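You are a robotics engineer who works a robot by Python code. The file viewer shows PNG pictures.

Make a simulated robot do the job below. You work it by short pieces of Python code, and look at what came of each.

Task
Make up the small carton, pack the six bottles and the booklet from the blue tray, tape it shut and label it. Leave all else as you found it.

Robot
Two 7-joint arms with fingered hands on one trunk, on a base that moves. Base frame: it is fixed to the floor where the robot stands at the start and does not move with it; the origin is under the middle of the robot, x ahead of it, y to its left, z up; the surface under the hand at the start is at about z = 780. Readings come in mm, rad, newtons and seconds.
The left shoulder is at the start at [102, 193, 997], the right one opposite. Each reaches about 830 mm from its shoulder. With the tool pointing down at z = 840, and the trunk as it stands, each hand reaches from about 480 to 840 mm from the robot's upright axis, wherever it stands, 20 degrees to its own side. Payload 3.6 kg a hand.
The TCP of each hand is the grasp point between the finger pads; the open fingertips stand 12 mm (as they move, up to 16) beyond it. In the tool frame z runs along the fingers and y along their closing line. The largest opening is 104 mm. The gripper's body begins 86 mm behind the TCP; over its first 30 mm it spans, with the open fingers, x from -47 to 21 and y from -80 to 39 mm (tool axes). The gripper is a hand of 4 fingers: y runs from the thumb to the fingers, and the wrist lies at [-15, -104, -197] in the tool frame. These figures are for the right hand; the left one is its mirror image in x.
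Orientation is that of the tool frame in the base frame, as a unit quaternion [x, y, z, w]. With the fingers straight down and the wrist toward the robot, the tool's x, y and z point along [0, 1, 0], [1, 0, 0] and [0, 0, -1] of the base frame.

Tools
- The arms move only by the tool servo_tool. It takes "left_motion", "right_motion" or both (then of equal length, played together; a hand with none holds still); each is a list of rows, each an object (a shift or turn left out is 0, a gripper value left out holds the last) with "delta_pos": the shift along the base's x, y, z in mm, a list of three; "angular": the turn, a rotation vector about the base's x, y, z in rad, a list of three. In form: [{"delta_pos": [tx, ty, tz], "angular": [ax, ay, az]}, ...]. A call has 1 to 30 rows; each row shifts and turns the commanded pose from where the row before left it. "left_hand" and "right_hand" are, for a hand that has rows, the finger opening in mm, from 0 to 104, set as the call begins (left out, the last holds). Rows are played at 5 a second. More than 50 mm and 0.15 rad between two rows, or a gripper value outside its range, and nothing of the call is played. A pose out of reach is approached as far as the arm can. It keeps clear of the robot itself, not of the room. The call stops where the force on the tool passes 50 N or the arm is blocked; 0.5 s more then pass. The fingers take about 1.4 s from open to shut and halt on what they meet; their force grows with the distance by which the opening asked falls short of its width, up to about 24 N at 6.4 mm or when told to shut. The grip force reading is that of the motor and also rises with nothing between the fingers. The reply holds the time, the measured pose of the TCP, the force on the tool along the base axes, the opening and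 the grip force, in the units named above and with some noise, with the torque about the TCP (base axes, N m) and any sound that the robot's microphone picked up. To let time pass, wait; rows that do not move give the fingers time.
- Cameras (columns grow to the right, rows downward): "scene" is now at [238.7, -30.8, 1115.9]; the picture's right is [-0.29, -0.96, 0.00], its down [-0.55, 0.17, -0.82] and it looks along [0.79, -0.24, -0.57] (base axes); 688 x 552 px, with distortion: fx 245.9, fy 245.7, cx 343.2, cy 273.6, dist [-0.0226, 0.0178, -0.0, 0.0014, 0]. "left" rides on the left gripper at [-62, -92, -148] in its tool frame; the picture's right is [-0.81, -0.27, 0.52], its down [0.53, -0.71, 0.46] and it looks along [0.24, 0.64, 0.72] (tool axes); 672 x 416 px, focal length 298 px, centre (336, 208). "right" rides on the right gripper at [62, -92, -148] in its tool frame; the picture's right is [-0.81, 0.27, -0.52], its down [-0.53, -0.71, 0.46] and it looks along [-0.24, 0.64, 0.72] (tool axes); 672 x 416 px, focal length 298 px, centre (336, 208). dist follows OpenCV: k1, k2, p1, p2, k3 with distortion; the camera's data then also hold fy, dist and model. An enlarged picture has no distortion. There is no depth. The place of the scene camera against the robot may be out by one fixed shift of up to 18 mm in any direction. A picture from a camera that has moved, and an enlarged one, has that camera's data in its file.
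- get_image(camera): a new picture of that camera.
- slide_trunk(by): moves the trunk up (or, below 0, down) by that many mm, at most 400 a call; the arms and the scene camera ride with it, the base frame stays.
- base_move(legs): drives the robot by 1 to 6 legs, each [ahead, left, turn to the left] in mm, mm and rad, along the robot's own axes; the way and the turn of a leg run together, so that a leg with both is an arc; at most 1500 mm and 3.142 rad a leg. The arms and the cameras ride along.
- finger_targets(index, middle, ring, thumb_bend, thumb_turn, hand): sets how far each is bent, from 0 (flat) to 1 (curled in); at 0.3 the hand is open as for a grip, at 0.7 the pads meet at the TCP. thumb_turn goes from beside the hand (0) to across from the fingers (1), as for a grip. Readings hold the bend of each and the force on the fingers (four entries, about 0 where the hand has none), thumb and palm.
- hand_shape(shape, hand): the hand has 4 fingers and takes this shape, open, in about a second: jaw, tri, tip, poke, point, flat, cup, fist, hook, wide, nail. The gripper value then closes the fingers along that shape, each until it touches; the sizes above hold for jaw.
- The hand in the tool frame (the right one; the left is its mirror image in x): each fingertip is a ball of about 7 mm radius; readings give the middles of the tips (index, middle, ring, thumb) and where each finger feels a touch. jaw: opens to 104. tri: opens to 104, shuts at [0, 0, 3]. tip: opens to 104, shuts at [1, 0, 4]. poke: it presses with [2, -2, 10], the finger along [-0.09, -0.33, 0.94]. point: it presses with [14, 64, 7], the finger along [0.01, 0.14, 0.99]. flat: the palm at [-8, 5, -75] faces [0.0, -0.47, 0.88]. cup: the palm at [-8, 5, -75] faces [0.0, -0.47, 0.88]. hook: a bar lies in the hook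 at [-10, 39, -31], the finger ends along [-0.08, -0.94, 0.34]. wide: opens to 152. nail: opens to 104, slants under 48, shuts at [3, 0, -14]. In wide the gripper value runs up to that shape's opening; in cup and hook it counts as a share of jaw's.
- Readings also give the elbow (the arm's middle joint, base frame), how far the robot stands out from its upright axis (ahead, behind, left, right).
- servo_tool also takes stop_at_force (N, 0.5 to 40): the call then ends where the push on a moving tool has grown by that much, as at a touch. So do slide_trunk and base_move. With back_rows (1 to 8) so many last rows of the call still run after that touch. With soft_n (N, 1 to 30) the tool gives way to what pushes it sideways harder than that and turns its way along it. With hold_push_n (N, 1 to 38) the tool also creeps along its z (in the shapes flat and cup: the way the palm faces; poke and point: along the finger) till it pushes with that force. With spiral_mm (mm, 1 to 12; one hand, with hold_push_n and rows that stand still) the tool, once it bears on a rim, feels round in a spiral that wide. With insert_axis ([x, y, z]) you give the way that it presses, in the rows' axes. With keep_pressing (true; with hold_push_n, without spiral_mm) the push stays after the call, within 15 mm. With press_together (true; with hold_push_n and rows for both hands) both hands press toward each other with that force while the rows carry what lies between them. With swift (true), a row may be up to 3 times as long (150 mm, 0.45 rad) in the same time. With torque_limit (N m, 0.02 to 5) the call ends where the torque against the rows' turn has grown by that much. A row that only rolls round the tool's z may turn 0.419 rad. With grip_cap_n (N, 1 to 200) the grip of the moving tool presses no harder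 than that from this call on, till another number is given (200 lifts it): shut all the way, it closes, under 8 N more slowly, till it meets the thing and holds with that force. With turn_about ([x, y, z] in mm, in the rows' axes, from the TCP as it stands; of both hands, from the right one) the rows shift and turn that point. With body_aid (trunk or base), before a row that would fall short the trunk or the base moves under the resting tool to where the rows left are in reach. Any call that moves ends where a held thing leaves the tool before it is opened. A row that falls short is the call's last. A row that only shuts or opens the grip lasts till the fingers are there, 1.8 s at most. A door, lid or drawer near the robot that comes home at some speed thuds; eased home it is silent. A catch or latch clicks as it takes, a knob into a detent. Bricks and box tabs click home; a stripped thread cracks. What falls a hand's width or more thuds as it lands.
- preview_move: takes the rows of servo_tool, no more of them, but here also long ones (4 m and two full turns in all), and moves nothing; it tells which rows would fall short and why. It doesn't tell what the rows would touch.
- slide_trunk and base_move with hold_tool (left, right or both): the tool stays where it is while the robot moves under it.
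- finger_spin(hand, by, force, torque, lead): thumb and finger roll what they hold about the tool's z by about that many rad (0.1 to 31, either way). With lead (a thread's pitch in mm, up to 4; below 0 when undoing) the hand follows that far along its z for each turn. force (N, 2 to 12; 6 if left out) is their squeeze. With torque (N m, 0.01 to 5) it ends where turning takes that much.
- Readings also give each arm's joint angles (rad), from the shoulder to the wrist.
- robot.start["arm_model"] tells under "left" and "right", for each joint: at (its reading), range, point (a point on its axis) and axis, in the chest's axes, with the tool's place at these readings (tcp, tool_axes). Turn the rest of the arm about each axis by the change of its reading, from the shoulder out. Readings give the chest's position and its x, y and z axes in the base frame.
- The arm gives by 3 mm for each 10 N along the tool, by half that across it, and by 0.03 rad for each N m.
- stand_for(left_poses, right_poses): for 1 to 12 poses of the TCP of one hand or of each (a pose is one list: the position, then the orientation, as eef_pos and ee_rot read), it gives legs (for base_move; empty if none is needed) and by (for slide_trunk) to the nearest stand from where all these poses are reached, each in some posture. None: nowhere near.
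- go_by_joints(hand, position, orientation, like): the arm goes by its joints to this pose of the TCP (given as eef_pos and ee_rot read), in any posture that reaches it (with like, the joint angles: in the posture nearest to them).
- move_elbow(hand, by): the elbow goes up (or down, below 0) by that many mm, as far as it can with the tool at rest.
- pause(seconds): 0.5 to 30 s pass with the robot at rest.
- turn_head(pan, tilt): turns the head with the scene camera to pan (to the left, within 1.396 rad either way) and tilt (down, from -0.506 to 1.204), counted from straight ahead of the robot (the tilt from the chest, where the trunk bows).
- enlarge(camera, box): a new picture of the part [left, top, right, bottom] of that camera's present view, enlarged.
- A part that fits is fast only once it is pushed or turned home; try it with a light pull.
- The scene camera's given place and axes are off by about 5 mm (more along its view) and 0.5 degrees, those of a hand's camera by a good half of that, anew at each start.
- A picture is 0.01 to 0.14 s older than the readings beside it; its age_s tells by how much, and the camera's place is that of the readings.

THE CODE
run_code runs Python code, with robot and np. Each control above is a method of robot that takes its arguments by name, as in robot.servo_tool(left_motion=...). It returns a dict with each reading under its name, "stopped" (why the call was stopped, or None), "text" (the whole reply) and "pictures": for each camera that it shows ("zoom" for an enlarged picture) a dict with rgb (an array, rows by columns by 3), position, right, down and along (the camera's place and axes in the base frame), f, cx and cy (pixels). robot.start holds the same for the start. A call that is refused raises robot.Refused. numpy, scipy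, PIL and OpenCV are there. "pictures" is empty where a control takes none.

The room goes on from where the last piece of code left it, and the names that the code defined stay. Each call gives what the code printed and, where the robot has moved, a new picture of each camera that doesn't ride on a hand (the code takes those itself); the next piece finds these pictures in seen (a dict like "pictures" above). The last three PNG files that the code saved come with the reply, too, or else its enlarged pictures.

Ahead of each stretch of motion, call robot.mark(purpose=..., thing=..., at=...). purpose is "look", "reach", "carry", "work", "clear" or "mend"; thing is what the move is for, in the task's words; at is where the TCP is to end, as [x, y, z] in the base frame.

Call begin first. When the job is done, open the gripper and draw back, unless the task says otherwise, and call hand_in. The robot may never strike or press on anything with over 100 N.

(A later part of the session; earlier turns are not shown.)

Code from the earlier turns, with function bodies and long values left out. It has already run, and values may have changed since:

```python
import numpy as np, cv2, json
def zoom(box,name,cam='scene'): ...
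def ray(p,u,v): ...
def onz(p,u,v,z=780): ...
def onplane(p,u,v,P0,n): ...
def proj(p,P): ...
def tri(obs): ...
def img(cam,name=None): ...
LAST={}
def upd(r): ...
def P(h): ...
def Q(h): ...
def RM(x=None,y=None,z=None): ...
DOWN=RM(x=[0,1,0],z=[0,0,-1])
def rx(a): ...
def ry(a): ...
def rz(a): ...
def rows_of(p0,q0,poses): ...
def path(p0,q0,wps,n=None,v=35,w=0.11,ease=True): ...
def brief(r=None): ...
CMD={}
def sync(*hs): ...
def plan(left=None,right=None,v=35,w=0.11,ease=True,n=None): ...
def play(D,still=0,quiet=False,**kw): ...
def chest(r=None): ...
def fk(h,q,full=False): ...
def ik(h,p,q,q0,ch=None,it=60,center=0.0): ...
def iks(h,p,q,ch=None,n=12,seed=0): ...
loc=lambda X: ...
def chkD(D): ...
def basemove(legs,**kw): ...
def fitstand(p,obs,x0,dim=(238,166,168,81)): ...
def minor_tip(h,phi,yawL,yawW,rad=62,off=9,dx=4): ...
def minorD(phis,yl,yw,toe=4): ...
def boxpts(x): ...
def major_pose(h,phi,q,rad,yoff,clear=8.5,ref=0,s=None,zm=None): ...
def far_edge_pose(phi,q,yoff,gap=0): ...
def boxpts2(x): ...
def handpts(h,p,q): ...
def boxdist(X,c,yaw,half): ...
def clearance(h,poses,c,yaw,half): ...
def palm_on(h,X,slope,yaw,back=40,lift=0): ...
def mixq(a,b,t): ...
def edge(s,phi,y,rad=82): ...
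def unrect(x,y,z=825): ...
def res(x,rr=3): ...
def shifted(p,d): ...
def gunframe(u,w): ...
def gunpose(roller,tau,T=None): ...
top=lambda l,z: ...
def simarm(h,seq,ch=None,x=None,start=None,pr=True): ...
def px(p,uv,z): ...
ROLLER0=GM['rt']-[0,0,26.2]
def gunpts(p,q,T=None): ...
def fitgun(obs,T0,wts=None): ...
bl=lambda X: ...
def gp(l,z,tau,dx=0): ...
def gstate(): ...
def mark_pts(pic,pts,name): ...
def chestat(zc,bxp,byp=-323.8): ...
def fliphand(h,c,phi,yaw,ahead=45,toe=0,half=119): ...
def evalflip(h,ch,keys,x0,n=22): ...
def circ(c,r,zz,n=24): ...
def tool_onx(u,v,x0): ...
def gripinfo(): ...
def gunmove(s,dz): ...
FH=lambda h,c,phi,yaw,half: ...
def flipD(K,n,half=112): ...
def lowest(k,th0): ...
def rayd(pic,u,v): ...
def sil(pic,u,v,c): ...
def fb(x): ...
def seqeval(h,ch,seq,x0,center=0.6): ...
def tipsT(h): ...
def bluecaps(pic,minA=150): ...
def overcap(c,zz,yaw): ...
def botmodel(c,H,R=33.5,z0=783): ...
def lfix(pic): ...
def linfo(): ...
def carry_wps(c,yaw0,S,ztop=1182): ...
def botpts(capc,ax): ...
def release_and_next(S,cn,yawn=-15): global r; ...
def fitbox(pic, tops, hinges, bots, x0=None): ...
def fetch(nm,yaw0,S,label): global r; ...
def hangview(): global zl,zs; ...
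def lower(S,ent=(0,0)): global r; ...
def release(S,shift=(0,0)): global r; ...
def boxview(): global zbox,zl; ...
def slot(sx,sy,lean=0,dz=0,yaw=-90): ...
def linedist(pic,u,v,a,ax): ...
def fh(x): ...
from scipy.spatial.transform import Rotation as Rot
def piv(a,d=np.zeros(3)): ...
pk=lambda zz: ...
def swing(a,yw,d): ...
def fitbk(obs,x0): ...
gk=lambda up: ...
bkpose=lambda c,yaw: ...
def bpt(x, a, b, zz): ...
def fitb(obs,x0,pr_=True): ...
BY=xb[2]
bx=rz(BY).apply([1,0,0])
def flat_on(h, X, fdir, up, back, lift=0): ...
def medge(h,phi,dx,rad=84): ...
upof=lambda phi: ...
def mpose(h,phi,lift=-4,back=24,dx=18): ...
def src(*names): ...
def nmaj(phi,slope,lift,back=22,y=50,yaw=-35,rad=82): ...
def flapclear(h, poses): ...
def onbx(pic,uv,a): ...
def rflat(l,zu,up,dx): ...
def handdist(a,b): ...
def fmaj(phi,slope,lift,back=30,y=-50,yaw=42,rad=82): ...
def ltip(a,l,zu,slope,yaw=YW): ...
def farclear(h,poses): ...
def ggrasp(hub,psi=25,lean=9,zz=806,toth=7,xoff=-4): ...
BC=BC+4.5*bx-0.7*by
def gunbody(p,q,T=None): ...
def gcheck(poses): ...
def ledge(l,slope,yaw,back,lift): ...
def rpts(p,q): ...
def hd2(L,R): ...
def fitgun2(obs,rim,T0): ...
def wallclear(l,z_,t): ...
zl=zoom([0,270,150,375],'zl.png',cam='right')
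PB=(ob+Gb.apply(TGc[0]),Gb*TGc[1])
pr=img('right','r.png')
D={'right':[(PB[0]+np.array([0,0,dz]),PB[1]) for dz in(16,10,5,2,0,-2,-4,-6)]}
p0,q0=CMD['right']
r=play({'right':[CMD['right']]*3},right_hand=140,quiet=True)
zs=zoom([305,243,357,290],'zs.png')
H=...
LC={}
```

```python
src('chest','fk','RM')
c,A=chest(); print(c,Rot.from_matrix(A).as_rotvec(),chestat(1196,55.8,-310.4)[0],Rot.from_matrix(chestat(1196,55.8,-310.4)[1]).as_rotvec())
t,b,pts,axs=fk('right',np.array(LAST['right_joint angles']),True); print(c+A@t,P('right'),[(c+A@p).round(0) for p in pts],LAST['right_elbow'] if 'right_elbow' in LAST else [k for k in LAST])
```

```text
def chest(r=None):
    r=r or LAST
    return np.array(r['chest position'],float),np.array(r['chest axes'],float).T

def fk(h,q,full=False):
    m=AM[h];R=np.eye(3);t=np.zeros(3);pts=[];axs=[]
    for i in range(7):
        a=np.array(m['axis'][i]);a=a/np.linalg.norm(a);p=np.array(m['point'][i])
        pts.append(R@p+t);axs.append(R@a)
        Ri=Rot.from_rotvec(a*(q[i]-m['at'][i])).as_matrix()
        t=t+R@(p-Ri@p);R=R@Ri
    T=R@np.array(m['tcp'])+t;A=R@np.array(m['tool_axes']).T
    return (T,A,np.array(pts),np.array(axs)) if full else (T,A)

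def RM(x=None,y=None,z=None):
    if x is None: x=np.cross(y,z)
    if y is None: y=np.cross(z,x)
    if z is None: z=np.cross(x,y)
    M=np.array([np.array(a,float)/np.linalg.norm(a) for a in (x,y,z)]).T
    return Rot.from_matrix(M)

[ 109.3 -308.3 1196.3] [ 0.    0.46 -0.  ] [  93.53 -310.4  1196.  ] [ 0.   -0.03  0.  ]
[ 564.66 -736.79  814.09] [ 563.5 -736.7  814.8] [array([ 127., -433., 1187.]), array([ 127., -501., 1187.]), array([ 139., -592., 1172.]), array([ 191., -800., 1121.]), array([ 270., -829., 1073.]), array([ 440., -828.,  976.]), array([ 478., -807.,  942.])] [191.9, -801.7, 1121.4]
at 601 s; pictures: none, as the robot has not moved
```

```python
s0=robot.start; print({k:s0[k] for k in s0 if 'chest' in k or 'trunk' in k or 'stands' in k})
print(s0['text'][:1500])
print(r['text'][-900:])
```

```text
{'trunk travel left (down, up)': [-225.0, 311.0], 'stands out': [624.0, 294.0, 333.0, 545.0], 'chest position': [86.2, -0.4, 1008.9], 'chest axes': [[0.7872, 0.0, -0.6166], [0.0, 1.0, 0.0], [0.6166, 0.0, 0.7872]]}
t: 0.0
left_eef_pos: [549.1, 12.4, 925.2]
left_ee_rot: [0.707, 0.707, 0.0, 0.0]
left_contact_force: [-0.9, 0.2, 0.4]
left_wrist_torque: [0.06, -0.01, -0.03]
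left_finger_gap: 103.7
left_grasp_force: 0.1
left_shape: jaw
left_bend: [0.3, 0.3, 0.3, 0.3, 0.97]
left_finger forces: [0.1, 0.0, 0.0, 0.0, 0.1, 0.0]
left_fingertips: [[-5.7, 58.0, 2.9], [11.0, 59.8, 3.8], [27.7, 59.8, -0.5], [-0.3, -59.3, 2.5]]
left_joint angles: [2.061, 0.307, -0.946, 1.885, 0.855, -2.011, 1.157]
left_elbow: [405.8, 263.2, 962.8]
right_eef_pos: [454.8, -374.7, 916.1]
right_ee_rot: [0.707, 0.707, 0.0, 0.0]
right_contact_force: [0.4, 0.4, -0.3]
right_wrist_torque: [0.02, -0.06, 0.02]
right_finger_gap: 103.4
right_grasp_force: 0.1
right_shape: jaw
right_bend: [0.3, 0.3, 0.3, 0.3, 0.97]
right_finger forces: [0.1, 0.0, 0.0, 0.0, 0.0, 0.0]
right_fingertips: [[5.8, 58.4, 3.3], [-10.8, 58.7, 3.8], [-27.9, 58.7, 0.2], [0.3, -58.9, 1.9]]
right_joint angles: [1.056, 2.07, -0.295, 2.147, 1.733, -0.848, 0.504]
right_elbow: [76.7, -471.1, 1137.1]
trunk travel left (down, up): [-225.0, 311.0]
robot x, y, heading: [-1.1, -5.3, -0.005]
stands out: [624.0, 294.0, 333.0, 545.0]
chest position: [86.2, -0.4, 1008.9]
chest axes: [[0.7872, 0.0, -0.6166], [0.0, 1.0, 0.0], [0.6166, 0.0, 0.7872]]
head pan, tilt: [-0.295, 0.606]
5, -736.7, 814.8]
right_ee_rot: [0.528, 0.838, 0.131, 0.038]
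right_contact_force: [-0.8, 0.0, -0.5]
right_mean force: [0.0, -0.16, -0.47]
right_wrist_torque: [0.04, 0.01, -0.02]
right_finger_gap: 140.6
right_grasp_force: 0.1
right_shape: wide
right_bend: [0.19, 0.2, 0.17, 0.0, 1.0]
right_finger forces: [0.0, 0.1, 0.1, 0.1, 0.0, 0.0]
right_fingertips: [[5.9, 77.3, -9.3], [-10.8, 76.4, -7.5], [-26.4, 78.2, -10.7], [-0.1, -78.5, -9.5]]
right_joint angles: [1.108, 1.358, -1.157, 1.381, 2.597, -0.445, -1.309]
right_elbow: [191.9, -801.7, 1121.4]
right joints allow a turn about the tool's z of: [0.175, -1.222]
trunk travel left (down, up): [-420.0, 117.0]
robot x, y, heading: [55.8, -310.4, -0.004]
stands out: [592.0, 260.0, 400.0, 599.0]
chest position: [109.3, -308.3, 1196.3]
chest axes: [[0.8949, -0.0014, -0.4463], [0.0015, 1.0, 0.0], [0.4463, -0.0006, 0.8949]]
head pan, tilt: [-0.099, 0.6]
at 601 s; pictures: none, as the robot has not moved
```

```python
def chest2(zc,bx_,by_):
    xs=np.interp(zc,[1009,1100,1196,1313],[87,76,53.5,-15]);pt=np.interp(zc,[1009,1196,1313],[0.665,0.463,0.3])
    return np.array([bx_+xs,by_,zc]),Rot.from_rotvec([0,pt,0]).as_matrix()
PU=RM(y=[0,0,-1],z=[1,0,0])   # palm up, pointing ahead
def qup(yaw,pitch,roll=0): return rz(yaw)*ry(pitch)*rx(roll)*PU
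BOXC=np.r_[BC[:2],865]
def armclear(h,x,ch):
    c,A=ch;t,b,pts,axs=fk(h,x,True);S,E,W=[c+A@pts[i] for i in(1,3,5)]
    out=[]
    for s,r_ in[(0,58),(0.15,55),(0.3,62),(0.45,68),(0.6,66),(0.8,58),(1,60)]:
        out.append(boxdist(W+(E-W)*s,BOXC,BY,[86,122,85])-r_)
    return min(out),E,W
LP=np.array([945,-353,857.])
res=[]
for bx_ in(150,):
  for by_ in(-310,-380,-450):
    for zc in(1196,1140,1080):
      for yaw in(10,20,30,40):
        for pit in(0,8):
          ch=chest2(zc,bx_,by_);q=qup(yaw,pit)
          S=iks('right',LP,q,ch,n=5)
          if not S: continue
          for x,el,mg in S[:2]:
              cl,E,W=armclear('right',x,ch)
              res.append((round(cl),by_,zc,yaw,pit,round(mg,2),x.round(2).tolist(),E.round().tolist()))
res.sort(key=lambda a:-a[0])
for a in res[:40]: print(a)
```

```text
(13, -450, 1080, 40, 0, 0.47, [1.98, 0.07, -1.61, 0.78, -1.71, 0.48, 0.06], [553.0, -635.0, 1011.0])
(13, -450, 1080, 40, 8, 0.39, [1.98, -0.01, -1.47, 0.64, -1.71, 0.71, -0.07], [552.0, -610.0, 1016.0])
(10, -310, 1196, 30, 8, 0.4, [1.66, 0.09, -1.4, 0.44, -1.62, 0.52, -0.32], [514.0, -501.0, 1076.0])
(10, -380, 1080, 40, 8, 0.61, [1.95, 0.21, -1.42, 0.86, -1.74, 0.74, -0.08], [551.0, -608.0, 1009.0])
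(9, -310, 1196, 10, 8, 0.44, [1.72, 0.03, -1.72, 0.55, -2.13, 0.53, 0.73], [518.0, -484.0, 1087.0])
(9, -310, 1196, 20, 8, 0.5, [1.69, 0.1, -1.59, 0.57, -1.93, 0.49, 0.3], [516.0, -504.0, 1081.0])
(8, -380, 1140, 40, 8, 0.48, [1.8, 0.08, -1.41, 0.58, -1.61, 0.64, -0.33], [535.0, -568.0, 1044.0])
(8, -380, 1080, 40, 0, 0.67, [1.89, 0.27, -1.41, 0.96, -1.81, 0.57, -0.03], [544.0, -627.0, 991.0])
(7, -310, 1196, 10, 8, 0.44, [1.69, 0.04, -1.6, 0.55, 0.93, -0.56, -2.45], [516.0, -485.0, 1081.0])
(4, -310, 1140, 10, 8, 0.59, [1.89, 0.19, -1.7, 0.91, -2.24, 0.71, 0.91], [538.0, -534.0, 1063.0])
(3, -310, 1140, 20, 8, 0.45, [1.88, 0.26, -1.68, 0.92, 1.09, -0.6, -2.55], [536.0, -554.0, 1062.0])
(3, -380, 1140, 10, 8, 0.37, [1.89, -0.03, -1.74, 0.68, -2.19, 0.7, 0.9], [537.0, -533.0, 1062.0])
(3, -380, 1140, 30, 8, 0.5, [1.83, 0.09, -1.54, 0.71, -1.88, 0.6, 0.19], [537.0, -573.0, 1049.0])
(3, -380, 1080, 30, 8, 0.24, [2.03, 0.2, -1.62, 0.95, 1.25, -0.68, -2.77], [554.0, -606.0, 1028.0])
(2, -310, 1140, 40, 8, 0.66, [1.77, 0.26, -1.34, 0.72, -1.6, 0.68, -0.41], [529.0, -555.0, 1037.0])
(2, -450, 1080, 30, 8, 0.37, [2.02, -0.03, -1.59, 0.72, -1.91, 0.7, 0.36], [553.0, -605.0, 1024.0])
(2, -450, 1080, 30, 8, 0.22, [2.01, -0.03, -1.58, 0.72, 1.23, -0.7, -2.78], [553.0, -605.0, 1023.0])
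(1, -380, 1140, 20, 8, 0.45, [1.87, 0.05, -1.66, 0.74, -2.09, 0.63, 0.62], [538.0, -560.0, 1057.0])
(1, -380, 1140, 40, 0, 0.54, [1.74, 0.14, -1.38, 0.68, -1.62, 0.48, -0.35], [529.0, -589.0, 1025.0])
(0, -310, 1140, 20, 8, 0.66, [1.85, 0.26, -1.6, 0.92, -2.1, 0.63, 0.56], [534.0, -554.0, 1054.0])
(0, -310, 1080, 40, 8, 0.77, [1.91, 0.37, -1.34, 0.96, -1.7, 0.77, -0.19], [539.0, -588.0, 1001.0])
(0, -380, 1140, 20, 8, 0.46, [1.86, 0.05, -1.63, 0.74, 1.04, -0.64, -2.53], [538.0, -560.0, 1055.0])
(0, -380, 1080, 30, 8, 0.6, [1.99, 0.2, -1.54, 0.95, -1.95, 0.72, 0.35], [553.0, -606.0, 1019.0])
(-1, -310, 1140, 30, 8, 0.69, [1.8, 0.28, -1.48, 0.86, -1.86, 0.61, 0.1], [529.0, -562.0, 1044.0])
(-2, -310, 1140, 10, 8, 0.6, [1.84, 0.2, -1.59, 0.91, 0.83, -0.75, -2.28], [535.0, -535.0, 1051.0])
(-2, -310, 1080, 40, 0, 0.82, [1.84, 0.42, -1.31, 1.03, -1.72, 0.61, -0.2], [529.0, -603.0, 983.0])
(-2, -450, 1140, 40, 0, 0.26, [1.77, -0.14, -1.38, 0.33, -1.49, 0.46, -0.5], [525.0, -571.0, 1037.0])
(-3, -310, 1196, 30, 8, 0.29, [1.48, -0.11, -0.05, 0.44, 0.39, -0.76, 2.54], [500.0, -466.0, 1049.0])
(-3, -380, 1140, 10, 8, 0.37, [1.83, -0.03, -1.55, 0.68, 0.81, -0.76, -2.3], [534.0, -534.0, 1048.0])
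(-4, -450, 1140, 30, 8, 0.07, [1.7, -0.33, -0.28, 0.27, 0.28, -0.7, 2.93], [516.0, -535.0, 1045.0])
(-8, -310, 1140, 40, 0, 0.7, [1.69, 0.3, -1.28, 0.79, -1.57, 0.53, -0.48], [519.0, -569.0, 1018.0])
(-8, -310, 1080, 30, 8, 0.78, [1.95, 0.37, -1.45, 1.06, -1.93, 0.74, 0.24], [540.0, -590.0, 1009.0])
(-8, -380, 1140, 30, 0, 0.35, [1.88, 0.14, -1.82, 0.81, 1.2, -0.33, -2.65], [538.0, -589.0, 1058.0])
(-8, -380, 1080, 30, 0, 0.49, [2.04, 0.25, -1.75, 1.05, 1.07, -0.48, -2.52], [552.0, -621.0, 1028.0])
(-8, -450, 1140, 40, 0, 0.2, [1.66, -0.2, -0.64, 0.34, 0.95, -0.58, 2.57], [518.0, -564.0, 1025.0])
(-8, -450, 1080, 30, 0, 0.44, [2.01, 0.04, -1.69, 0.86, 1.04, -0.53, -2.52], [554.0, -627.0, 1018.0])
(-9, -380, 1080, 10, 8, 0.47, [2.06, 0.07, -1.7, 0.92, -2.2, 0.85, 0.97], [557.0, -565.0, 1035.0])
(-9, -380, 1080, 20, 8, 0.55, [2.03, 0.15, -1.62, 0.97, -2.12, 0.78, 0.71], [555.0, -591.0, 1027.0])
(-9, -450, 1080, 20, 8, 0.31, [2.03, -0.09, -1.65, 0.7, -2.06, 0.76, 0.68], [550.0, -585.0, 1028.0])
(-10, -310, 1196, 20, 8, 0.17, [1.41, -0.23, 0.17, 0.57, -0.02, -0.76, 2.78], [486.0, -437.0, 1033.0])
at 601 s; pictures: none, as the robot has not moved
```

```python
def sim2(h,seq,ch,x=None,start=None):
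    x=np.array(LAST[h+'_joint angles'] if x is None else x);pp,qq=start or CMD[h]
    for p,q in seq:
        mc=1e9;mm=9;me=0
        for a,b in path(pp,qq,[(p,q)],v=30,w=0.1):
            x,e,el,mg=ik(h,a,b,x,ch,center=0.3,it=12); cl,E,W=armclear(h,x,ch); mc=min(mc,cl);mm=min(mm,mg);me=max(me,e)
        pp,qq=p,q
        print(np.round(p),x.round(2),'err',round(me,1),'margin',round(mm,2),'boxclear',round(mc),'E',E.round(),'W',W.round())
    return x
AX=np.array([1,0,-1])/np.sqrt(2)
def qsup(yaw,th,pit=0): return rz(yaw)*ry(pit)*Rot.from_rotvec(np.radians(th)*AX)*DOWN
for yaw,pit in[(15,14),(25,14)]:
    print('=====',yaw,pit)
    qg=qup(yaw,pit); dirg=rz(yaw).apply([1,0,0]); ride=np.array([94,0,-50.])
    PG=LP-60*dirg+np.array([0,0,55])
    p0,q0=CMD['right']
    s1=[(p0+np.array([-5,0,80]),q0),(np.array([590,-650,1020.]),qsup(22,60,-8)),(np.array([690,-490,1060.]),qsup(yaw,125,3)),(PG-ride,qg)]
    x=sim2('right',s1,chest())
    ch=chest2(1146,150,-310)
    ql=Rot.from_rotvec(-np.radians(24-pit)*bx)*rz(85)*qg
    s2=[(LP,qg),(LP+np.array([-30,0,60]),qg),(np.array([780,-400,1030.]),rz(30)*qg),(np.array([620,-400,1050.]),rz(70)*qg),(top(-40,991)-41*bx,ql)]
    x=sim2('right',s2,ch,x=x,start=(PG,qg))
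```

```text
===== 15 14
[ 559. -736.  891.] [ 1.04  1.5  -0.95  1.56  2.36 -0.5  -0.99] err 0.0 margin 0.34 boxclear 317 E [ 165. -811. 1159.] W [ 434. -828. 1053.]
[ 590. -650. 1020.] [ 1.23  1.46 -0.77  1.73  1.82 -0.78  0.7 ] err 0.0 margin 0.54 boxclear 320 E [ 180. -809. 1162.] W [ 467. -769. 1164.]
[ 690. -490. 1060.] [ 1.39  0.9  -0.71  1.85  1.04 -1.18  2.59] err 0.0 margin 0.42 boxclear 204 E [ 306. -735. 1081.] W [ 528. -580. 1185.]
[ 793. -369.  962.] [ 1.26 -0.23 -0.03  1.27 -0.06 -1.4   3.  ] err 0.5 margin 0.0 boxclear 28 E [ 365. -430.  996.] W [ 629. -397. 1111.]
[ 945. -353.  857.] [ 1.47 -0.25  0.05  0.79 -0.1  -1.07  3.  ] err 0.6 margin 0.0 boxclear -44 E [ 496. -427.  983.] W [ 781. -382. 1006.]
[ 915. -353.  917.] [ 1.39 -0.27  0.01  1.14 -0.11 -1.35  3.  ] err 1.1 margin 0.0 boxclear -38 E [ 482. -418.  966.] W [ 751. -382. 1066.]
[ 780. -400. 1030.] [ 1.34  0.12 -0.09  1.79  0.66 -1.97  2.84] err 0.0 margin 0.03 boxclear -40 E [ 481. -538.  948.] W [ 652. -507. 1179.]
[ 620. -400. 1050.] [ 1.54  0.93 -0.65  2.02  1.81 -1.52  2.66] err 0.0 margin 0.06 boxclear 44 E [ 416. -743. 1052.] W [ 591. -564. 1199.]
[ 544. -379.  991.] [ 1.75  1.01 -1.06  2.19  1.87 -1.45  2.56] err 0.0 margin 0.33 boxclear 165 E [ 414. -754. 1087.] W [ 559. -517. 1166.]
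===== 25 14
[ 559. -736.  891.] [ 1.04  1.5  -0.95  1.56  2.36 -0.5  -0.99] err 0.0 margin 0.34 boxclear 317 E [ 165. -811. 1159.] W [ 434. -828. 1053.]
[ 590. -650. 1020.] [ 1.23  1.46 -0.77  1.73  1.82 -0.78  0.7 ] err 0.0 margin 0.54 boxclear 320 E [ 180. -809. 1162.] W [ 467. -769. 1164.]
[ 690. -490. 1060.] [ 1.48  0.95 -0.81  1.74  1.28 -1.08  2.32] err 0.0 margin 0.68 boxclear 219 E [ 305. -743. 1100.] W [ 546. -607. 1185.]
[ 797. -378.  962.] [ 1.3  -0.03 -0.19  1.24  0.28 -1.4   2.94] err 0.0 margin 0.05 boxclear 30 E [ 378. -488. 1000.] W [ 640. -435. 1111.]
[ 945. -353.  857.] [ 1.48 -0.15 -0.07  0.77  0.17 -1.09  2.83] err 0.0 margin 0.09 boxclear -47 E [ 503. -455.  985.] W [ 788. -410. 1006.]
[ 915. -353.  917.] [ 1.41 -0.16 -0.07  1.13  0.13 -1.37  2.87] err 0.0 margin 0.13 boxclear -44 E [ 490. -450.  965.] W [ 758. -410. 1066.]
[ 780. -400. 1030.] [ 1.4   0.29 -0.21  1.69  0.94 -1.86  2.78] err 0.0 margin 0.12 boxclear -47 E [ 483. -586.  968.] W [ 672. -528. 1179.]
[ 620. -400. 1050.] [ 1.66  0.93 -0.8   1.9   1.93 -1.54  2.44] err 0.0 margin 0.19 boxclear 92 E [ 426. -740. 1071.] W [ 620. -567. 1199.]
[ 544. -379.  991.] [ 1.84  0.96 -1.17  2.07  1.96 -1.5   2.35] err 0.0 margin 0.44 boxclear 163 E [ 429. -744. 1098.] W [ 588. -512. 1165.]
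at 601 s; pictures: none, as the robot has not moved
```

```python
for yaw,pit in[(12,14),(22,14)]:
    print('=====',yaw,pit)
    qg=qup(yaw,pit); dirg=rz(yaw).apply([1,0,0]); PG=LP-60*dirg+np.array([0,0,55])
    x,e,el,mg=ik('right',PG-ride,qg,[1.7,0.5,-1.5,1.2,-2.0,0.9,0.5],chest(),center=1.0); print(x.round(2),e,el.round(),armclear('right',x,chest())[0])
    xPG=x
    ch=chest2(1146,150,-310)
    ql=Rot.from_rotvec(-np.radians(24-pit)*bx)*rz(85)*qg
    s2=[(PG,qg),(LP,qg),(LP+np.array([-30,0,60]),qg),(np.array([780,-400,1030.]),rz(30)*qg),(np.array([620,-400,1050.]),rz(70)*qg),(top(-40,991)-41*bx,ql)]
    x=sim2('right',s2,ch,x=x,start=(PG,qg))
x0,e,el,mg=ik('right',CMD['right'][0]+np.array([-5,10,110]),CMD['right'][1],LAST['right_joint angles'],chest(),center=0.3)
c,A=chest()
for s in np.linspace(0,1,11):
    x=x0+(xPG-x0)*s;t,b,pts,axs=fk('right',x,True);p=c+A@t;B=A@b
    print(round(s,1),p.round(0),'W',(c+A@pts[5]).round(0),'tool y',B[:,1].round(1),'z',B[:,2].round(1),'cam',(p+B@np.array([62,-92,-148])).round(0))
print('card',[onplane(seen['scene'],u,v,[696,-627,780],[-0.95,-0.05,0.3]).round(0) for u,v in[(419,225),(526,207),(536,296),(435,331)]])
```

```text
===== 12 14
[ 1.92  0.38 -1.63  1.26 -2.15  0.95  0.88] 5.097733395094647e-13 [ 425. -589. 1151.] 103.09795601147948
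[ 886. -365.  912.] [ 1.97  0.4  -1.62  1.33 -2.19  0.98  0.92] err 0.0 margin 0.68 boxclear 60 E [ 529. -599. 1099.] W [ 721. -385. 1061.]
[ 945. -353.  857.] [ 1.87  0.15 -1.63  0.78 -2.06  0.77  0.64] err 0.0 margin 0.55 boxclear 16 E [ 538. -520. 1068.] W [ 779. -373. 1006.]
[ 915. -353.  917.] [ 1.99  0.3  -1.63  1.14 -2.1   0.93  0.82] err 0.0 margin 0.58 boxclear 24 E [ 538. -567. 1103.] W [ 749. -373. 1066.]
[ 780. -400. 1030.] [ 2.06  0.85 -1.4   1.81 -1.72  1.06  0.26] err 0.0 margin 0.7 boxclear 71 E [ 461. -717. 1135.] W [ 647. -500. 1179.]
[ 620. -400. 1050.] [ 1.94  1.11 -1.18  2.06 -1.19  1.23 -0.5 ] err 0.0 margin 0.46 boxclear 176 E [ 395. -770. 1124.] W [ 582. -562. 1199.]
[ 544. -379.  991.] [ 1.92  1.07 -1.27  2.22 -1.25  1.32 -0.55] err 0.0 margin 0.29 boxclear 166 E [ 406. -763. 1116.] W [ 551. -517. 1167.]
===== 22 14
[ 1.87  0.45 -1.54  1.25 -2.04  0.88  0.56] 3.6967747801528573e-13 [ 417. -611. 1140.] 103.10255919889528
[ 889. -375.  912.] [ 1.92  0.48 -1.53  1.33 -2.08  0.9   0.61] err 0.0 margin 0.78 boxclear 58 E [ 519. -620. 1087.] W [ 730. -424. 1061.]
[ 945. -353.  857.] [ 1.84  0.2  -1.53  0.78 -1.93  0.73  0.31] err 0.0 margin 0.6 boxclear 13 E [ 535. -536. 1061.] W [ 785. -401. 1006.]
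[ 915. -353.  917.] [ 1.95  0.35 -1.55  1.14 -2.01  0.87  0.53] err 0.0 margin 0.63 boxclear 21 E [ 532. -584. 1094.] W [ 755. -401. 1066.]
[ 780. -400. 1030.] [ 2.01  0.85 -1.33  1.72 -1.56  1.08 -0.05] err 0.0 margin 0.79 boxclear 70 E [ 460. -718. 1126.] W [ 666. -522. 1179.]
[ 620. -400. 1050.] [ 1.94  1.05 -1.18  1.94 -1.1   1.33 -0.73] err 0.0 margin 0.58 boxclear 180 E [ 410. -760. 1121.] W [ 611. -567. 1199.]
[ 544. -379.  991.] [ 1.95  1.01 -1.31  2.1  -1.16  1.4  -0.76] err 0.0 margin 0.41 boxclear 164 E [ 422. -752. 1118.] W [ 580. -514. 1166.]
0.0 [ 559. -726.  921.] W [ 434. -818. 1083.] tool y [0.9 0.4 0.3] z [ 0.2  0.2 -1. ] cam [ 421. -735. 1044.]
0.1 [ 608. -741.  905.] W [ 461. -794. 1066.] tool y [0.8 0.5 0.3] z [ 0.3 -0.1 -0.9] cam [ 454. -724. 1007.]
0.2 [ 662. -735.  915.] W [ 489. -766. 1054.] tool y [0.7 0.6 0.3] z [ 0.5 -0.2 -0.8] cam [ 491. -711.  980.]
0.3 [ 713. -700.  943.] W [ 517. -733. 1046.] tool y [0.6 0.8 0.3] z [ 0.7 -0.3 -0.6] cam [ 529. -692.  964.]
0.4 [ 748. -637.  974.] W [ 544. -696. 1043.] tool y [0.3 0.9 0.3] z [ 0.9 -0.2 -0.4] cam [ 566. -667.  959.]
0.5 [ 764. -558.  996.] W [ 569. -656. 1045.] tool y [0.1 1.  0.1] z [ 1.  -0.  -0.2] cam [ 600. -636.  961.]
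0.6 [ 761. -478.  999.] W [ 590. -613. 1052.] tool y [-0.2  1.  -0.1] z [ 1.   0.2 -0.1] cam [ 629. -603.  968.]
0.7 [ 751. -414.  983.] W [ 609. -567. 1062.] tool y [-0.4  0.8 -0.4] z [ 0.9  0.4 -0.1] cam [ 654. -571.  982.]
0.8 [ 748. -378.  958.] W [ 623. -520. 1076.] tool y [-0.5  0.6 -0.7] z [ 0.9  0.5 -0.2] cam [ 676. -542. 1004.]
0.9 [ 763. -369.  944.] W [ 632. -472. 1093.] tool y [-0.4  0.2 -0.9] z [ 0.8  0.5 -0.3] cam [ 695. -512. 1039.]
1.0 [ 795. -376.  962.] W [ 636. -424. 1111.] tool y [-0.2 -0.1 -1. ] z [ 0.9  0.4 -0.2] cam [ 706. -478. 1087.]
card [array([ 786., -556., 1076.]), array([ 809., -839., 1103.]), array([ 738., -923.,  864.]), array([ 700., -622.,  794.])]
at 601 s; pictures: none, as the robot has not moved
```

```python
print(tri([(seen['scene'],419,225),(pr,185,385)]))
YG,PT=18,14
qg=qup(YG,PT); dirg=rz(YG).apply([1,0,0])
p0,q0=CMD['right']
A0=(np.array([490,-660,1030.]),rz(5)*ry(-22)*q0)
A1=(np.array([620,-450,1120.]),qup(YG+5,PT-4))
x0=sim2('right',[(p0+np.array([-5,3,70]),q0),A0],chest())
x1,e,el,mg=ik('right',*A1,[1.9,0.8,-1.4,1.8,-1.9,1.0,0.5],chest(),center=1.0); print(x1.round(2),e)
for s in np.linspace(0,1,11):
    x=x0+(x1-x0)*s;t,b,pts,axs=fk('right',x,True);p=c+A@t;B=A@b
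    print(round(s,1),p.round(0),'W',(c+A@pts[5]).round(0),'cam',(p+B@np.array([62,-92,-148])).round(0),'tips',(p+B@np.array([-11,60,4])).round(0),(p+B@np.array([0,-60,4])).round(0))
LW=palm_on('left',top(165,1000)-41*bx,8,-72,back=0)
LW0=(LW[0]-ride,LW[1]); sync('left')
pL,qL=CMD['left']
WL=[(pL+np.array([-8,4,28]),qL),(0.5*(pL+LW0[0])+np.array([0,0,18]),mixq(qL,LW0[1],0.5)),LW0]
WR=[(p0+np.array([-5,3,70]),q0),A0]
R_,n,D=plan(left=WL,right=WR,v=30,w=0.1); print(n); chkD(D)
print([round(min(boxdist(X,BOXC,BY,[85,120,84])-r_ for X,r_ in handpts('left',*a))) for a in D['left']])
```

```text
(array([ 844.18, -581.24, 1046.64]), [3.5, 3.5])
[ 559. -733.  881.] [ 1.01  1.49 -0.93  1.55  2.36 -0.48 -1.01] err 0.0 margin 0.33 boxclear 317 E [ 167. -810. 1154.] W [ 434. -825. 1043.]
[ 490. -660. 1030.] [ 2.01  1.94 -1.75  2.16  2.51 -0.31 -1.21] err 0.0 margin 0.05 boxclear 323 E [  40. -802. 1184.] W [ 322. -766. 1133.]
[ 2.    1.01 -1.29  2.17 -1.96  1.25  0.79] 4.0483575749113467e-13
0.0 [ 490. -660. 1030.] W [ 322. -766. 1133.] cam [ 318. -684. 1093.] tips [ 538. -640. 1062.] [ 452. -687.  993.]
0.1 [ 536. -668. 1052.] W [ 348. -747. 1145.] cam [ 354. -677. 1086.] tips [ 578. -641. 1086.] [ 504. -704. 1016.]
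0.2 [ 575. -651. 1101.] W [ 372. -726. 1158.] cam [ 391. -668. 1089.] tips [ 606. -614. 1139.] [ 555. -695. 1066.]
0.3 [ 593. -602. 1159.] W [ 393. -702. 1170.] cam [ 424. -651. 1100.] tips [ 606. -556. 1197.] [ 589. -654. 1128.]
0.4 [ 582. -533. 1201.] W [ 411. -676. 1182.] cam [ 449. -628. 1114.] tips [ 575. -481. 1232.] [ 597. -587. 1180.]
0.5 [ 549. -463. 1210.] W [ 425. -649. 1195.] cam [ 466. -605. 1125.] tips [ 523. -410. 1227.] [ 581. -513. 1205.]
0.6 [ 513. -412. 1185.] W [ 437. -621. 1207.] cam [ 480. -586. 1133.] tips [ 474. -365. 1184.] [ 556. -452. 1198.]
0.7 [ 497. -390. 1139.] W [ 446. -592. 1220.] cam [ 495. -575. 1144.] tips [ 453. -353. 1118.] [ 542. -416. 1169.]
0.8 [ 515. -396. 1097.] W [ 451. -563. 1232.] cam [ 511. -569. 1163.] tips [ 475. -371. 1058.] [ 554. -409. 1141.]
0.9 [ 562. -421. 1086.] W [ 453. -534. 1245.] cam [ 524. -565. 1195.] tips [ 534. -406. 1034.] [ 591. -422. 1139.]
1.0 [ 620. -450. 1120.] W [ 452. -505. 1257.] cam [ 525. -558. 1236.] tips [ 610. -442. 1060.] [ 633. -444. 1178.]
11
True every row is in reach
[9, 29, 40, 50, 59, 67, 75, 85, 97, 109, 116]
at 601 s; pictures: scene
```

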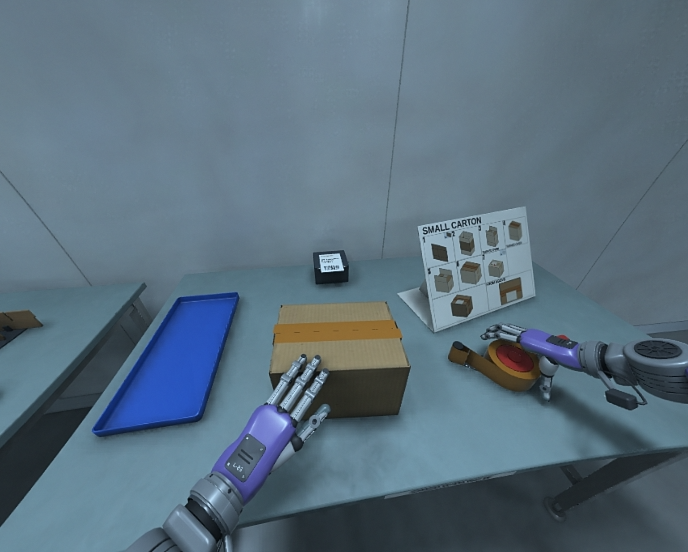

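```python
A0=(np.array([525,-685,1000.]),ry(-6)*q0)
A1=(np.array([660,-440,1090.]),qup(YG+4,PT-2))
WR=[(p0+np.array([-3,2,60]),q0),A0]
R_,n,D=plan(left=WL,right=WR,v=30,w=0.1); print(n); chkD(D)
robot.mark(purpose="clear",thing="tape gun and carton",at=[float(a) for a in A0[0]])
r=play(D,quiet=True)
robot.mark(purpose="reach",thing="label",at=[float(a) for a in LP])
r=upd(robot.hand_shape(shape='jaw',hand='right')); brief(r)
x0=np.array(LAST['right_joint angles'])
x1,e,el,mg=ik('right',*A1,[1.9,0.8,-1.4,1.8,-1.9,1.0,0.5],chest(),center=1.0); print(x0,x1.round(2),e)
c,A=chest()
for s in np.linspace(0,1,11):
    x=x0+(x1-x0)*s;t,b,pts,axs=fk('right',x,True);p=c+A@t;B=A@b
    print(round(s,1),p.round(0),'W',(c+A@pts[5]).round(0),'tips',(p+B@np.array([-11,60,4])).round(0),(p+B@np.array([0,-60,4])).round(0))
pl=img('left','l.png'); z=zoom([255,290,425,425],'z.png'); zg=zoom([440,300,580,400],'zg0.png')
```

```text
11
True every row is in reach
t 604.8 None
left [419.1, -95.2, 992.7] F [-0.9, 0.2, -0.6] ff [0.0, 0.0, 0.0, 0.0, 0.0, 0.0] bend [0.0, 0.0, 0.0, 0.7, 0.0]
   tips [[435.7, -170.7, 1055.5], [460.5, -175.7, 1052.9], [479.9, -159.8, 1051.1], [396.4, -133.5, 1063.0]]
right [526.7, -685.9, 997.7] F [0.2, 0.0, -0.8] ff [0.1, 0.0, 0.1, 0.0, 0.1, 0.0] bend [0.3, 0.29, 0.29, 0.3, 0.97]
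   tips [[574.6, -656.1, 1015.1], [583.7, -670.0, 1015.9], [590.9, -684.6, 1019.2], [475.9, -710.0, 975.4]]
[ 1.24  1.77 -1.03  1.97  2.24 -0.38 -0.7 ] [ 1.98  0.91 -1.36  2.01 -2.    1.2   0.77] 6.685752314330848e-13
0.0 [ 527. -685.  998.] W [ 388. -777. 1147.] tips [ 584. -669. 1015.] [ 478. -709.  974.]
0.1 [ 576. -687. 1014.] W [ 405. -757. 1141.] tips [ 627. -665. 1040.] [ 534. -718.  984.]
0.2 [ 617. -664. 1054.] W [ 423. -734. 1140.] tips [ 657. -633. 1089.] [ 588. -703. 1019.]
0.3 [ 639. -614. 1102.] W [ 440. -709. 1142.] tips [ 662. -574. 1141.] [ 627. -662. 1067.]
0.4 [ 635. -547. 1140.] W [ 456. -682. 1147.] tips [ 638. -498. 1176.] [ 643. -600. 1112.]
0.5 [ 611. -478. 1154.] W [ 471. -653. 1156.] tips [ 594. -425. 1178.] [ 636. -531. 1139.]
0.6 [ 581. -423. 1139.] W [ 482. -622. 1168.] tips [ 548. -371. 1146.] [ 619. -469. 1143.]
0.7 [ 563. -393. 1104.] W [ 491. -590. 1182.] tips [ 523. -349. 1090.] [ 607. -428. 1127.]
0.8 [ 573. -392. 1068.] W [ 496. -557. 1198.] tips [ 534. -359. 1034.] [ 613. -413. 1108.]
0.9 [ 610. -412. 1057.] W [ 498. -524. 1216.] tips [ 581. -392. 1007.] [ 640. -418. 1109.]
1.0 [ 660. -440. 1090.] W [ 496. -490. 1233.] tips [ 648. -433. 1030.] [ 675. -434. 1148.]
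at 605 s; pictures: scene, l.png, z.png, zg0.png
```

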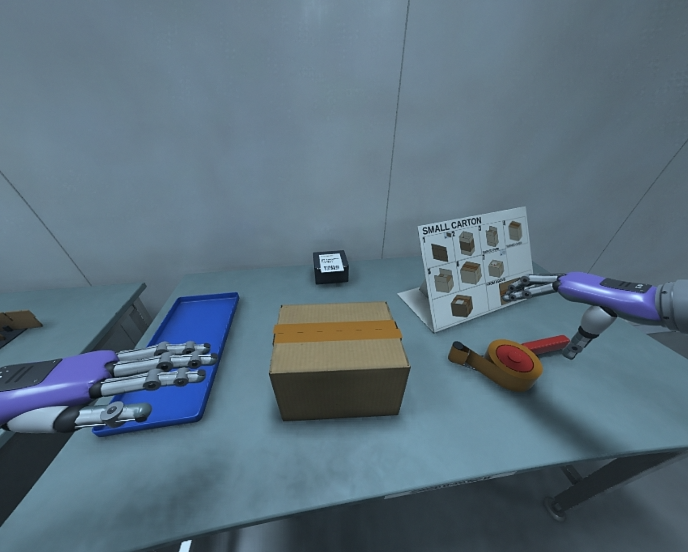

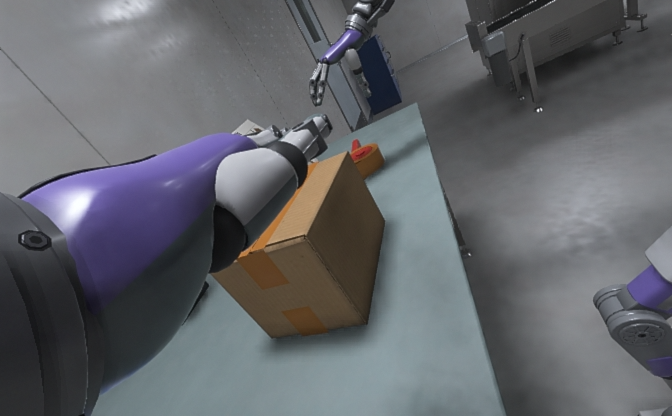

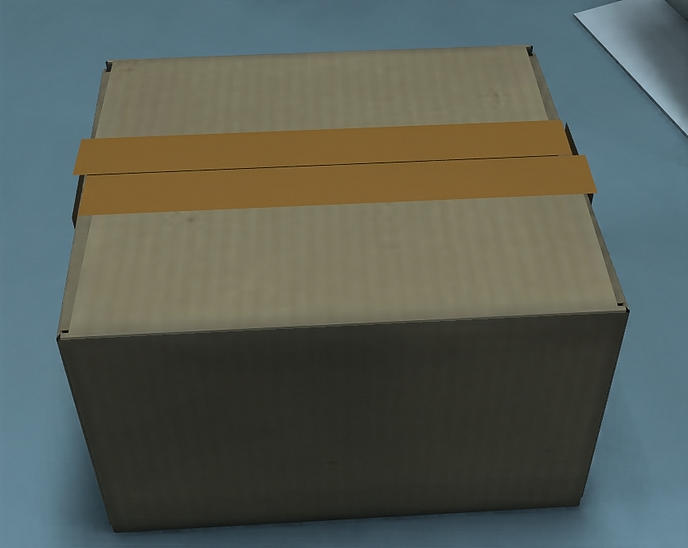

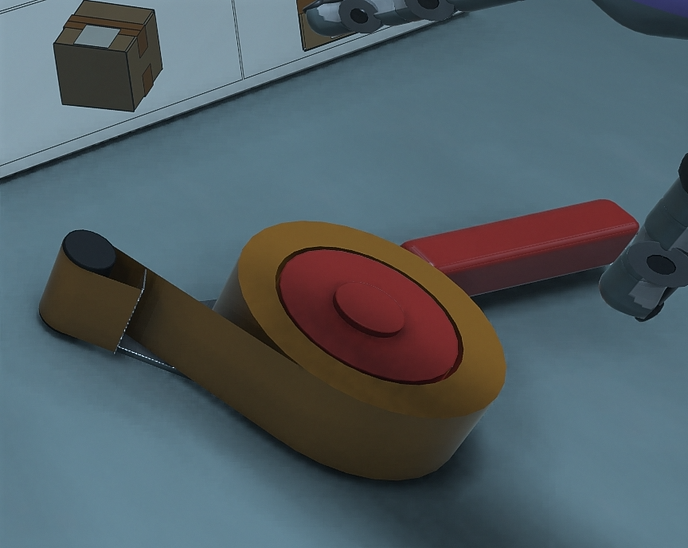

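```python
print('gun hub',onz(zg,370,308,845).round(1),'roller',onz(zg,90,251,839.7).round(1),'orig',ROLLER0)
zt=lfix(zoom([205,215,385,345],'zt.png',cam='left'))
r=upd(robot.go_by_joints(hand='right',position=[float(a) for a in A1[0]],orientation=[float(a) for a in A1[1].as_quat()],like=[float(a) for a in x1]))
CMD['right']=A1
print(r['stopped'],LAST['right_joint angles'],LAST['right_elbow'],P('right'),np.degrees((Q('right')*A1[1].inv()).as_rotvec()).round(1),LAST['t'])
pr=img('right','r.png')
```

```text
gun hub [ 563.9 -740.4  845. ] roller [ 611.7 -632.1  839.7] orig [ 609.02 -632.24  813.5 ]
None [2.007, 0.909, -1.381, 2.007, -1.991, 1.196, 0.77] [340.1, -730.0, 1183.0] [ 659.8 -439.9 1089.6] [-0.   0.3  0.1] 610.7
at 611 s; pictures: scene, zt.png, r.png
```

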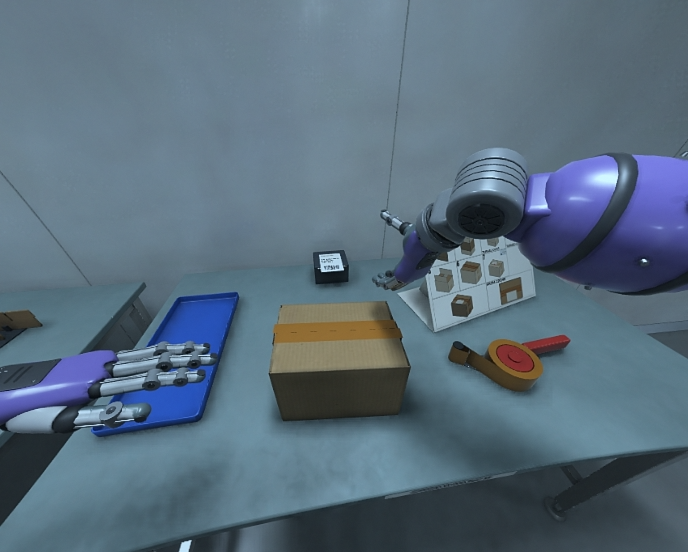

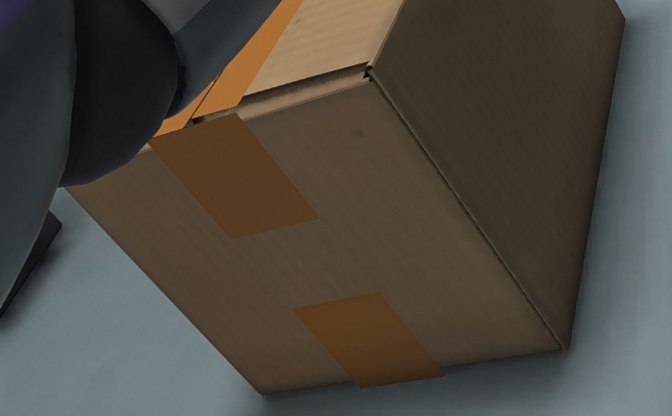

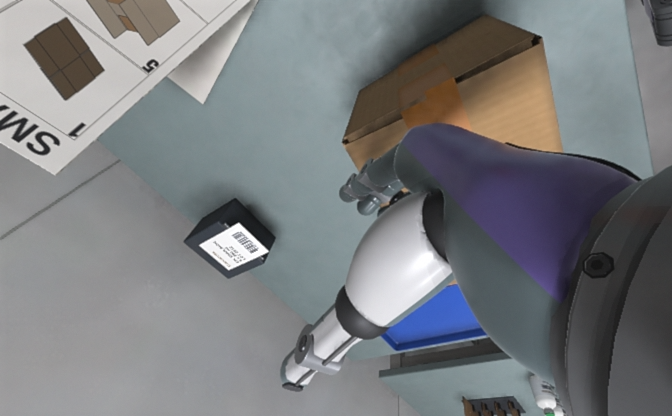

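```python
zr0=zoom([170,185,290,290],'zr0.png',cam='right')
r=basemove([[94,0,0]])
c0=chest()[0]
r=upd(robot.slide_trunk(by=-50)); print(r['stopped'],chest()[0],P('left'),P('right'),LAST['stands out'])
sync()
ps=img('scene'); pr=img('right','r.png'); z=zoom([215,300,470,480],'z.png')
```

```text
base [ 152.9 -307.2    0. ] None
None [ 213.1 -308.7 1145.9] [513.  -95.6 943.4] [ 754.1 -441.5 1040.5] [624.0, 268.0, 531.0, 478.0]
at 613 s; pictures: scene, zr0.png, r.png, z.png
```

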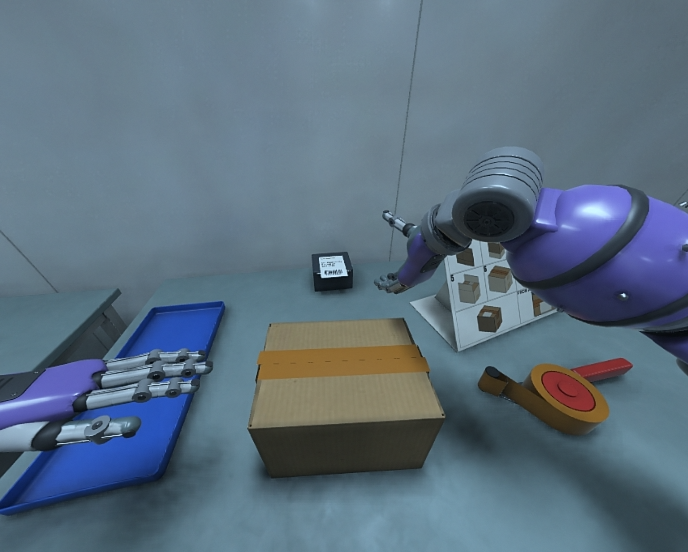

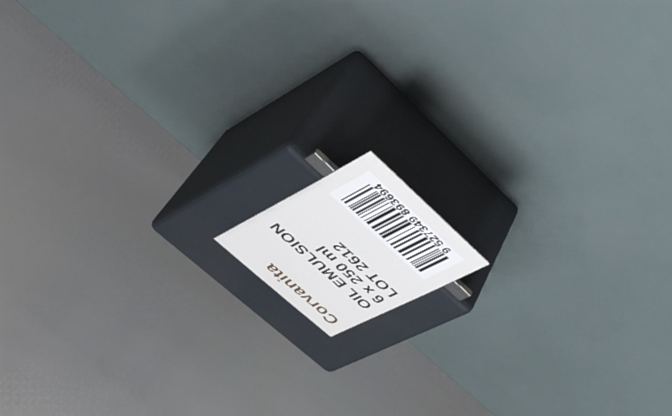

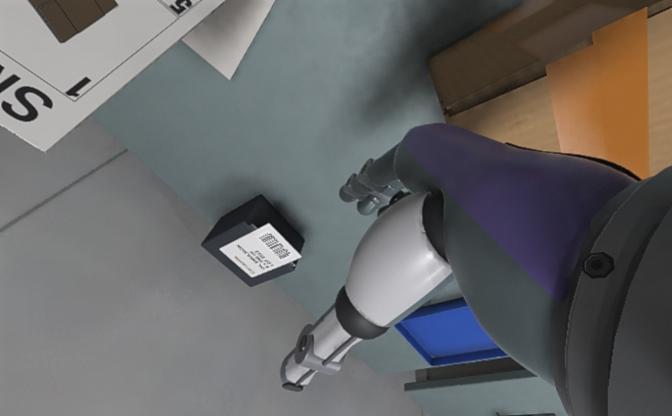

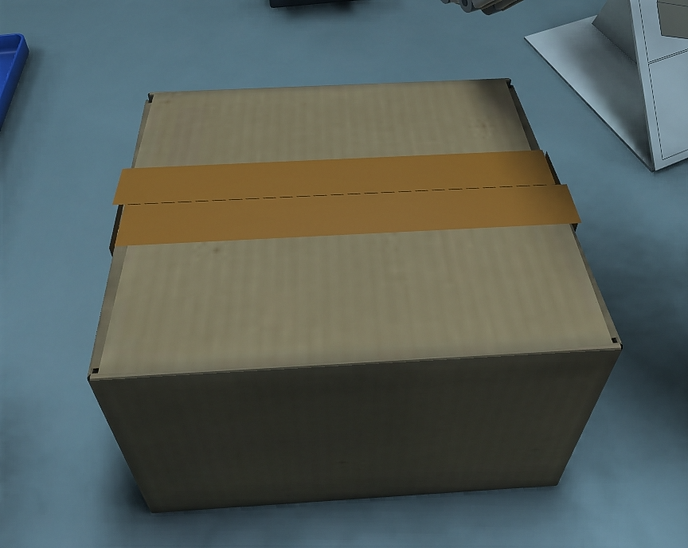

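```python
obs=[(z,(-83,119,167),(89,378),1),(z,(-83,-119,167),(621,346),1),(z,(83,119,167),(148,95),1),(z,(83,-119,167),(510,79),1),(z,(-83,119,0),(151,513),1),(z,(-83,-119,0),(557,485),1),(z,(0,0,169),(340,195),1)]
x4=fitb(obs,[586.8,-340.9,-2.8,2.3,0])
for ab in[(0,0),(-41,55),(-41,-55),(-83,0)]: print(ab,bl(bpt(x4,*ab,168.5)).round(1))
zs=zoom([305,247,361,296],'zs.png'); zr1=zoom([195,185,315,295],'zr1.png',cam='right')
```

```text
[ 585.7 -340.8   -2.6    2.3    0.1   -0.    -0.     0.5]
[[-1.2, -0.9], [0.7, -1.1], [-1.5, 1.0], [1.1, 1.7], [-0.1, -0.5], [-0.4, -0.7], [1.4, 0.7]]
(0, 0) [ -0.7  -0.2 948.7]
(-41, 55) [-41.7  53.1 948.8]
(-41, -55) [-41.6 -56.9 948.8]
(-83, 0) [-83.6  -3.6 948.9]
at 613 s; pictures: zs.png, zr1.png
```

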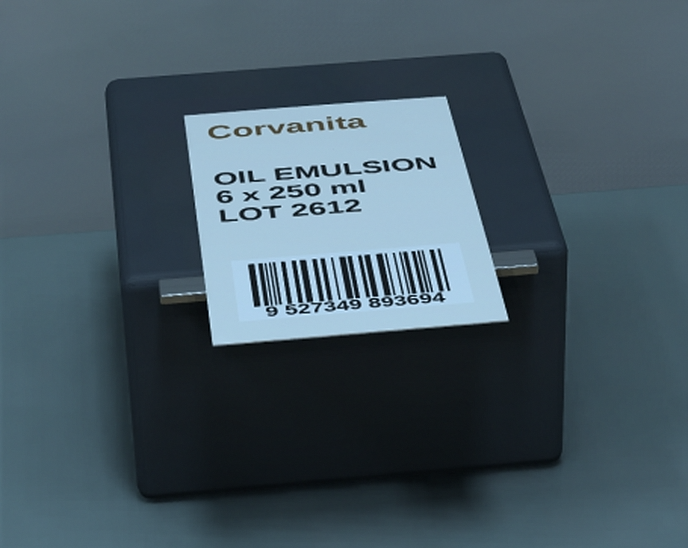

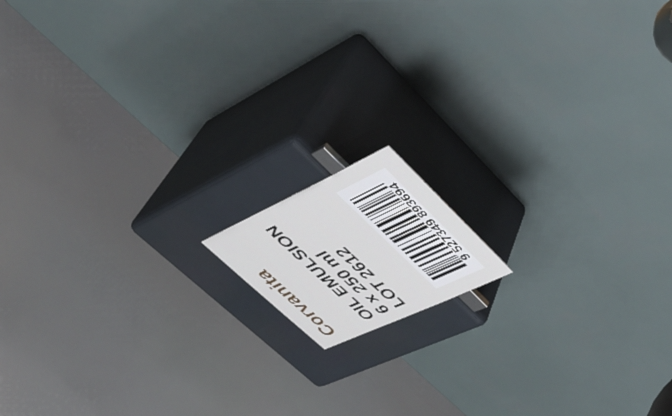

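```python
for k,a,b in[('FL',(213,346),(513,272)),('FR',(509,321),(387,146)),('RL',(184,116),(326,349)),('RR',(447,97),(202,242)),('barL',(161,296),(486,301)),('barR',(538,266),(323,146)),('botR',(560,459),(359,34)),('botL',(143,496),(524,208))]:
    X,e=tri([(zs,*a),(zr1,*b)]); LC[k]=X; print(k,X.round(1),e)
ex=(LC['RL']+LC['RR']-LC['FL']-LC['FR'])/2; print(np.linalg.norm(ex),np.linalg.norm(LC['FL']-LC['FR']),np.degrees(np.arctan2(ex[1],ex[0])))
ex/=np.linalg.norm(ex); FM=(LC['FL']+LC['FR'])/2; print(FM,(LC['barL']+LC['barR'])/2-FM)
LP=FM+8*ex
PG=LP-55*dirg+np.array([0,0,22])
W=[(np.array([830,-405,965.]),qup(YG+2,PT-1)),(PG,qg)]
R_,n,D=plan(right=W,v=28); print(n); chkD(D)
print(robot.preview_move(right_motion=rows_of(*CMD['right'],W+[(LP,qg)]))['text'])
sim2('right',W+[(LP,qg)],chest())
```

```text
FL [ 934.6 -316.3  855.2] [0.2, 0.2]
FR [ 939.2 -392.4  854.6] [0.0, 0.0]
RL [1047.6 -311.3  856.4] [0.5, 0.5]
RR [1051.  -387.5  856.6] [0.2, 0.2]
barL [ 960.2 -303.8  852.9] [1.3, 1.3]
barR [ 964.3 -403.3  854. ] [0.3, 0.3]
botR [ 972.8 -411.8  782.1] [0.1, 0.1]
botL [ 968.5 -294.3  781.1] [0.7, 0.7]
112.52767406149323 76.28500172164777 2.528453394437536
[ 936.89 -354.36  854.92] [25.32  0.84 -1.49]
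10
True every row is in reach
every row is in reach
right fingertips at the last pose, as now bent (base frame): [[936.0, -363.0, 797.0], [931.0, -347.0, 796.0], [923.0, -333.0, 796.0], [960.0, -349.0, 912.0]]
[ 830. -405.  965.] [ 1.8   0.65 -1.23  1.7  -2.22  1.19  0.68] err 0.0 margin 0.51 boxclear 94 E [ 485. -669. 1066.] W [ 666. -449. 1111.]
[ 893. -371.  877.] [ 1.81  0.41 -1.44  1.25 -2.23  0.93  0.66] err 0.0 margin 0.62 boxclear 22 E [ 516. -601. 1054.] W [ 730. -408. 1026.]
[ 945. -354.  855.] [ 1.83  0.17 -1.47  0.77 -2.05  0.77  0.41] err 0.0 margin 0.57 boxclear 9 E [ 532. -527. 1055.] W [ 782. -391. 1004.]
at 613 s; pictures: scene
```

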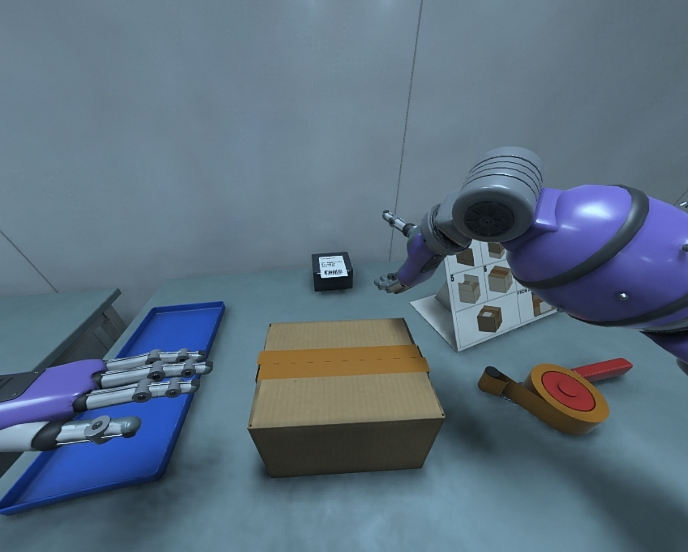

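```python
c,A=chest();t,b,pts,axs=fk('right',np.array(LAST['right_joint angles']),True);E,Wr=c+A@pts[3],c+A@pts[5]
ps=seen['scene']
u_=(E-Wr)/np.linalg.norm(E-Wr); print(np.linalg.norm(E-Wr),proj(ps,Wr),proj(ps,E))
for uv in[(510,147),(497,238),(550,188),(520,275),(570,186),(560,312),(610,184),(610,324),(660,196),(655,326),(687,210),(687,322)]:
    o,d=ray(ps,*uv); n_=np.cross(d,u_); n_/=np.linalg.norm(n_)
    tt=np.linalg.lstsq(np.c_[d,-u_],Wr-o,rcond=None)[0]
    print(uv,'r',round(float((o-Wr)@n_),1),'s',round(tt[1]))
```

```text
289.44880151457767 [492.85 197.48] [831.09 394.44]
(510, 147) r -40.0 s -19
(497, 238) r 28.1 s 30
(550, 188) r -30.3 s 32
(520, 275) r 45.0 s 72
(570, 186) r -38.8 s 42
(560, 312) r 53.0 s 125
(610, 184) r -52.7 s 61
(610, 324) r 36.8 s 165
(660, 196) r -60.3 s 91
(655, 326) r 17.9 s 189
(687, 210) r -60.3 s 111
(687, 322) r 2.4 s 199
at 613 s; pictures: none, as the robot has not moved
```

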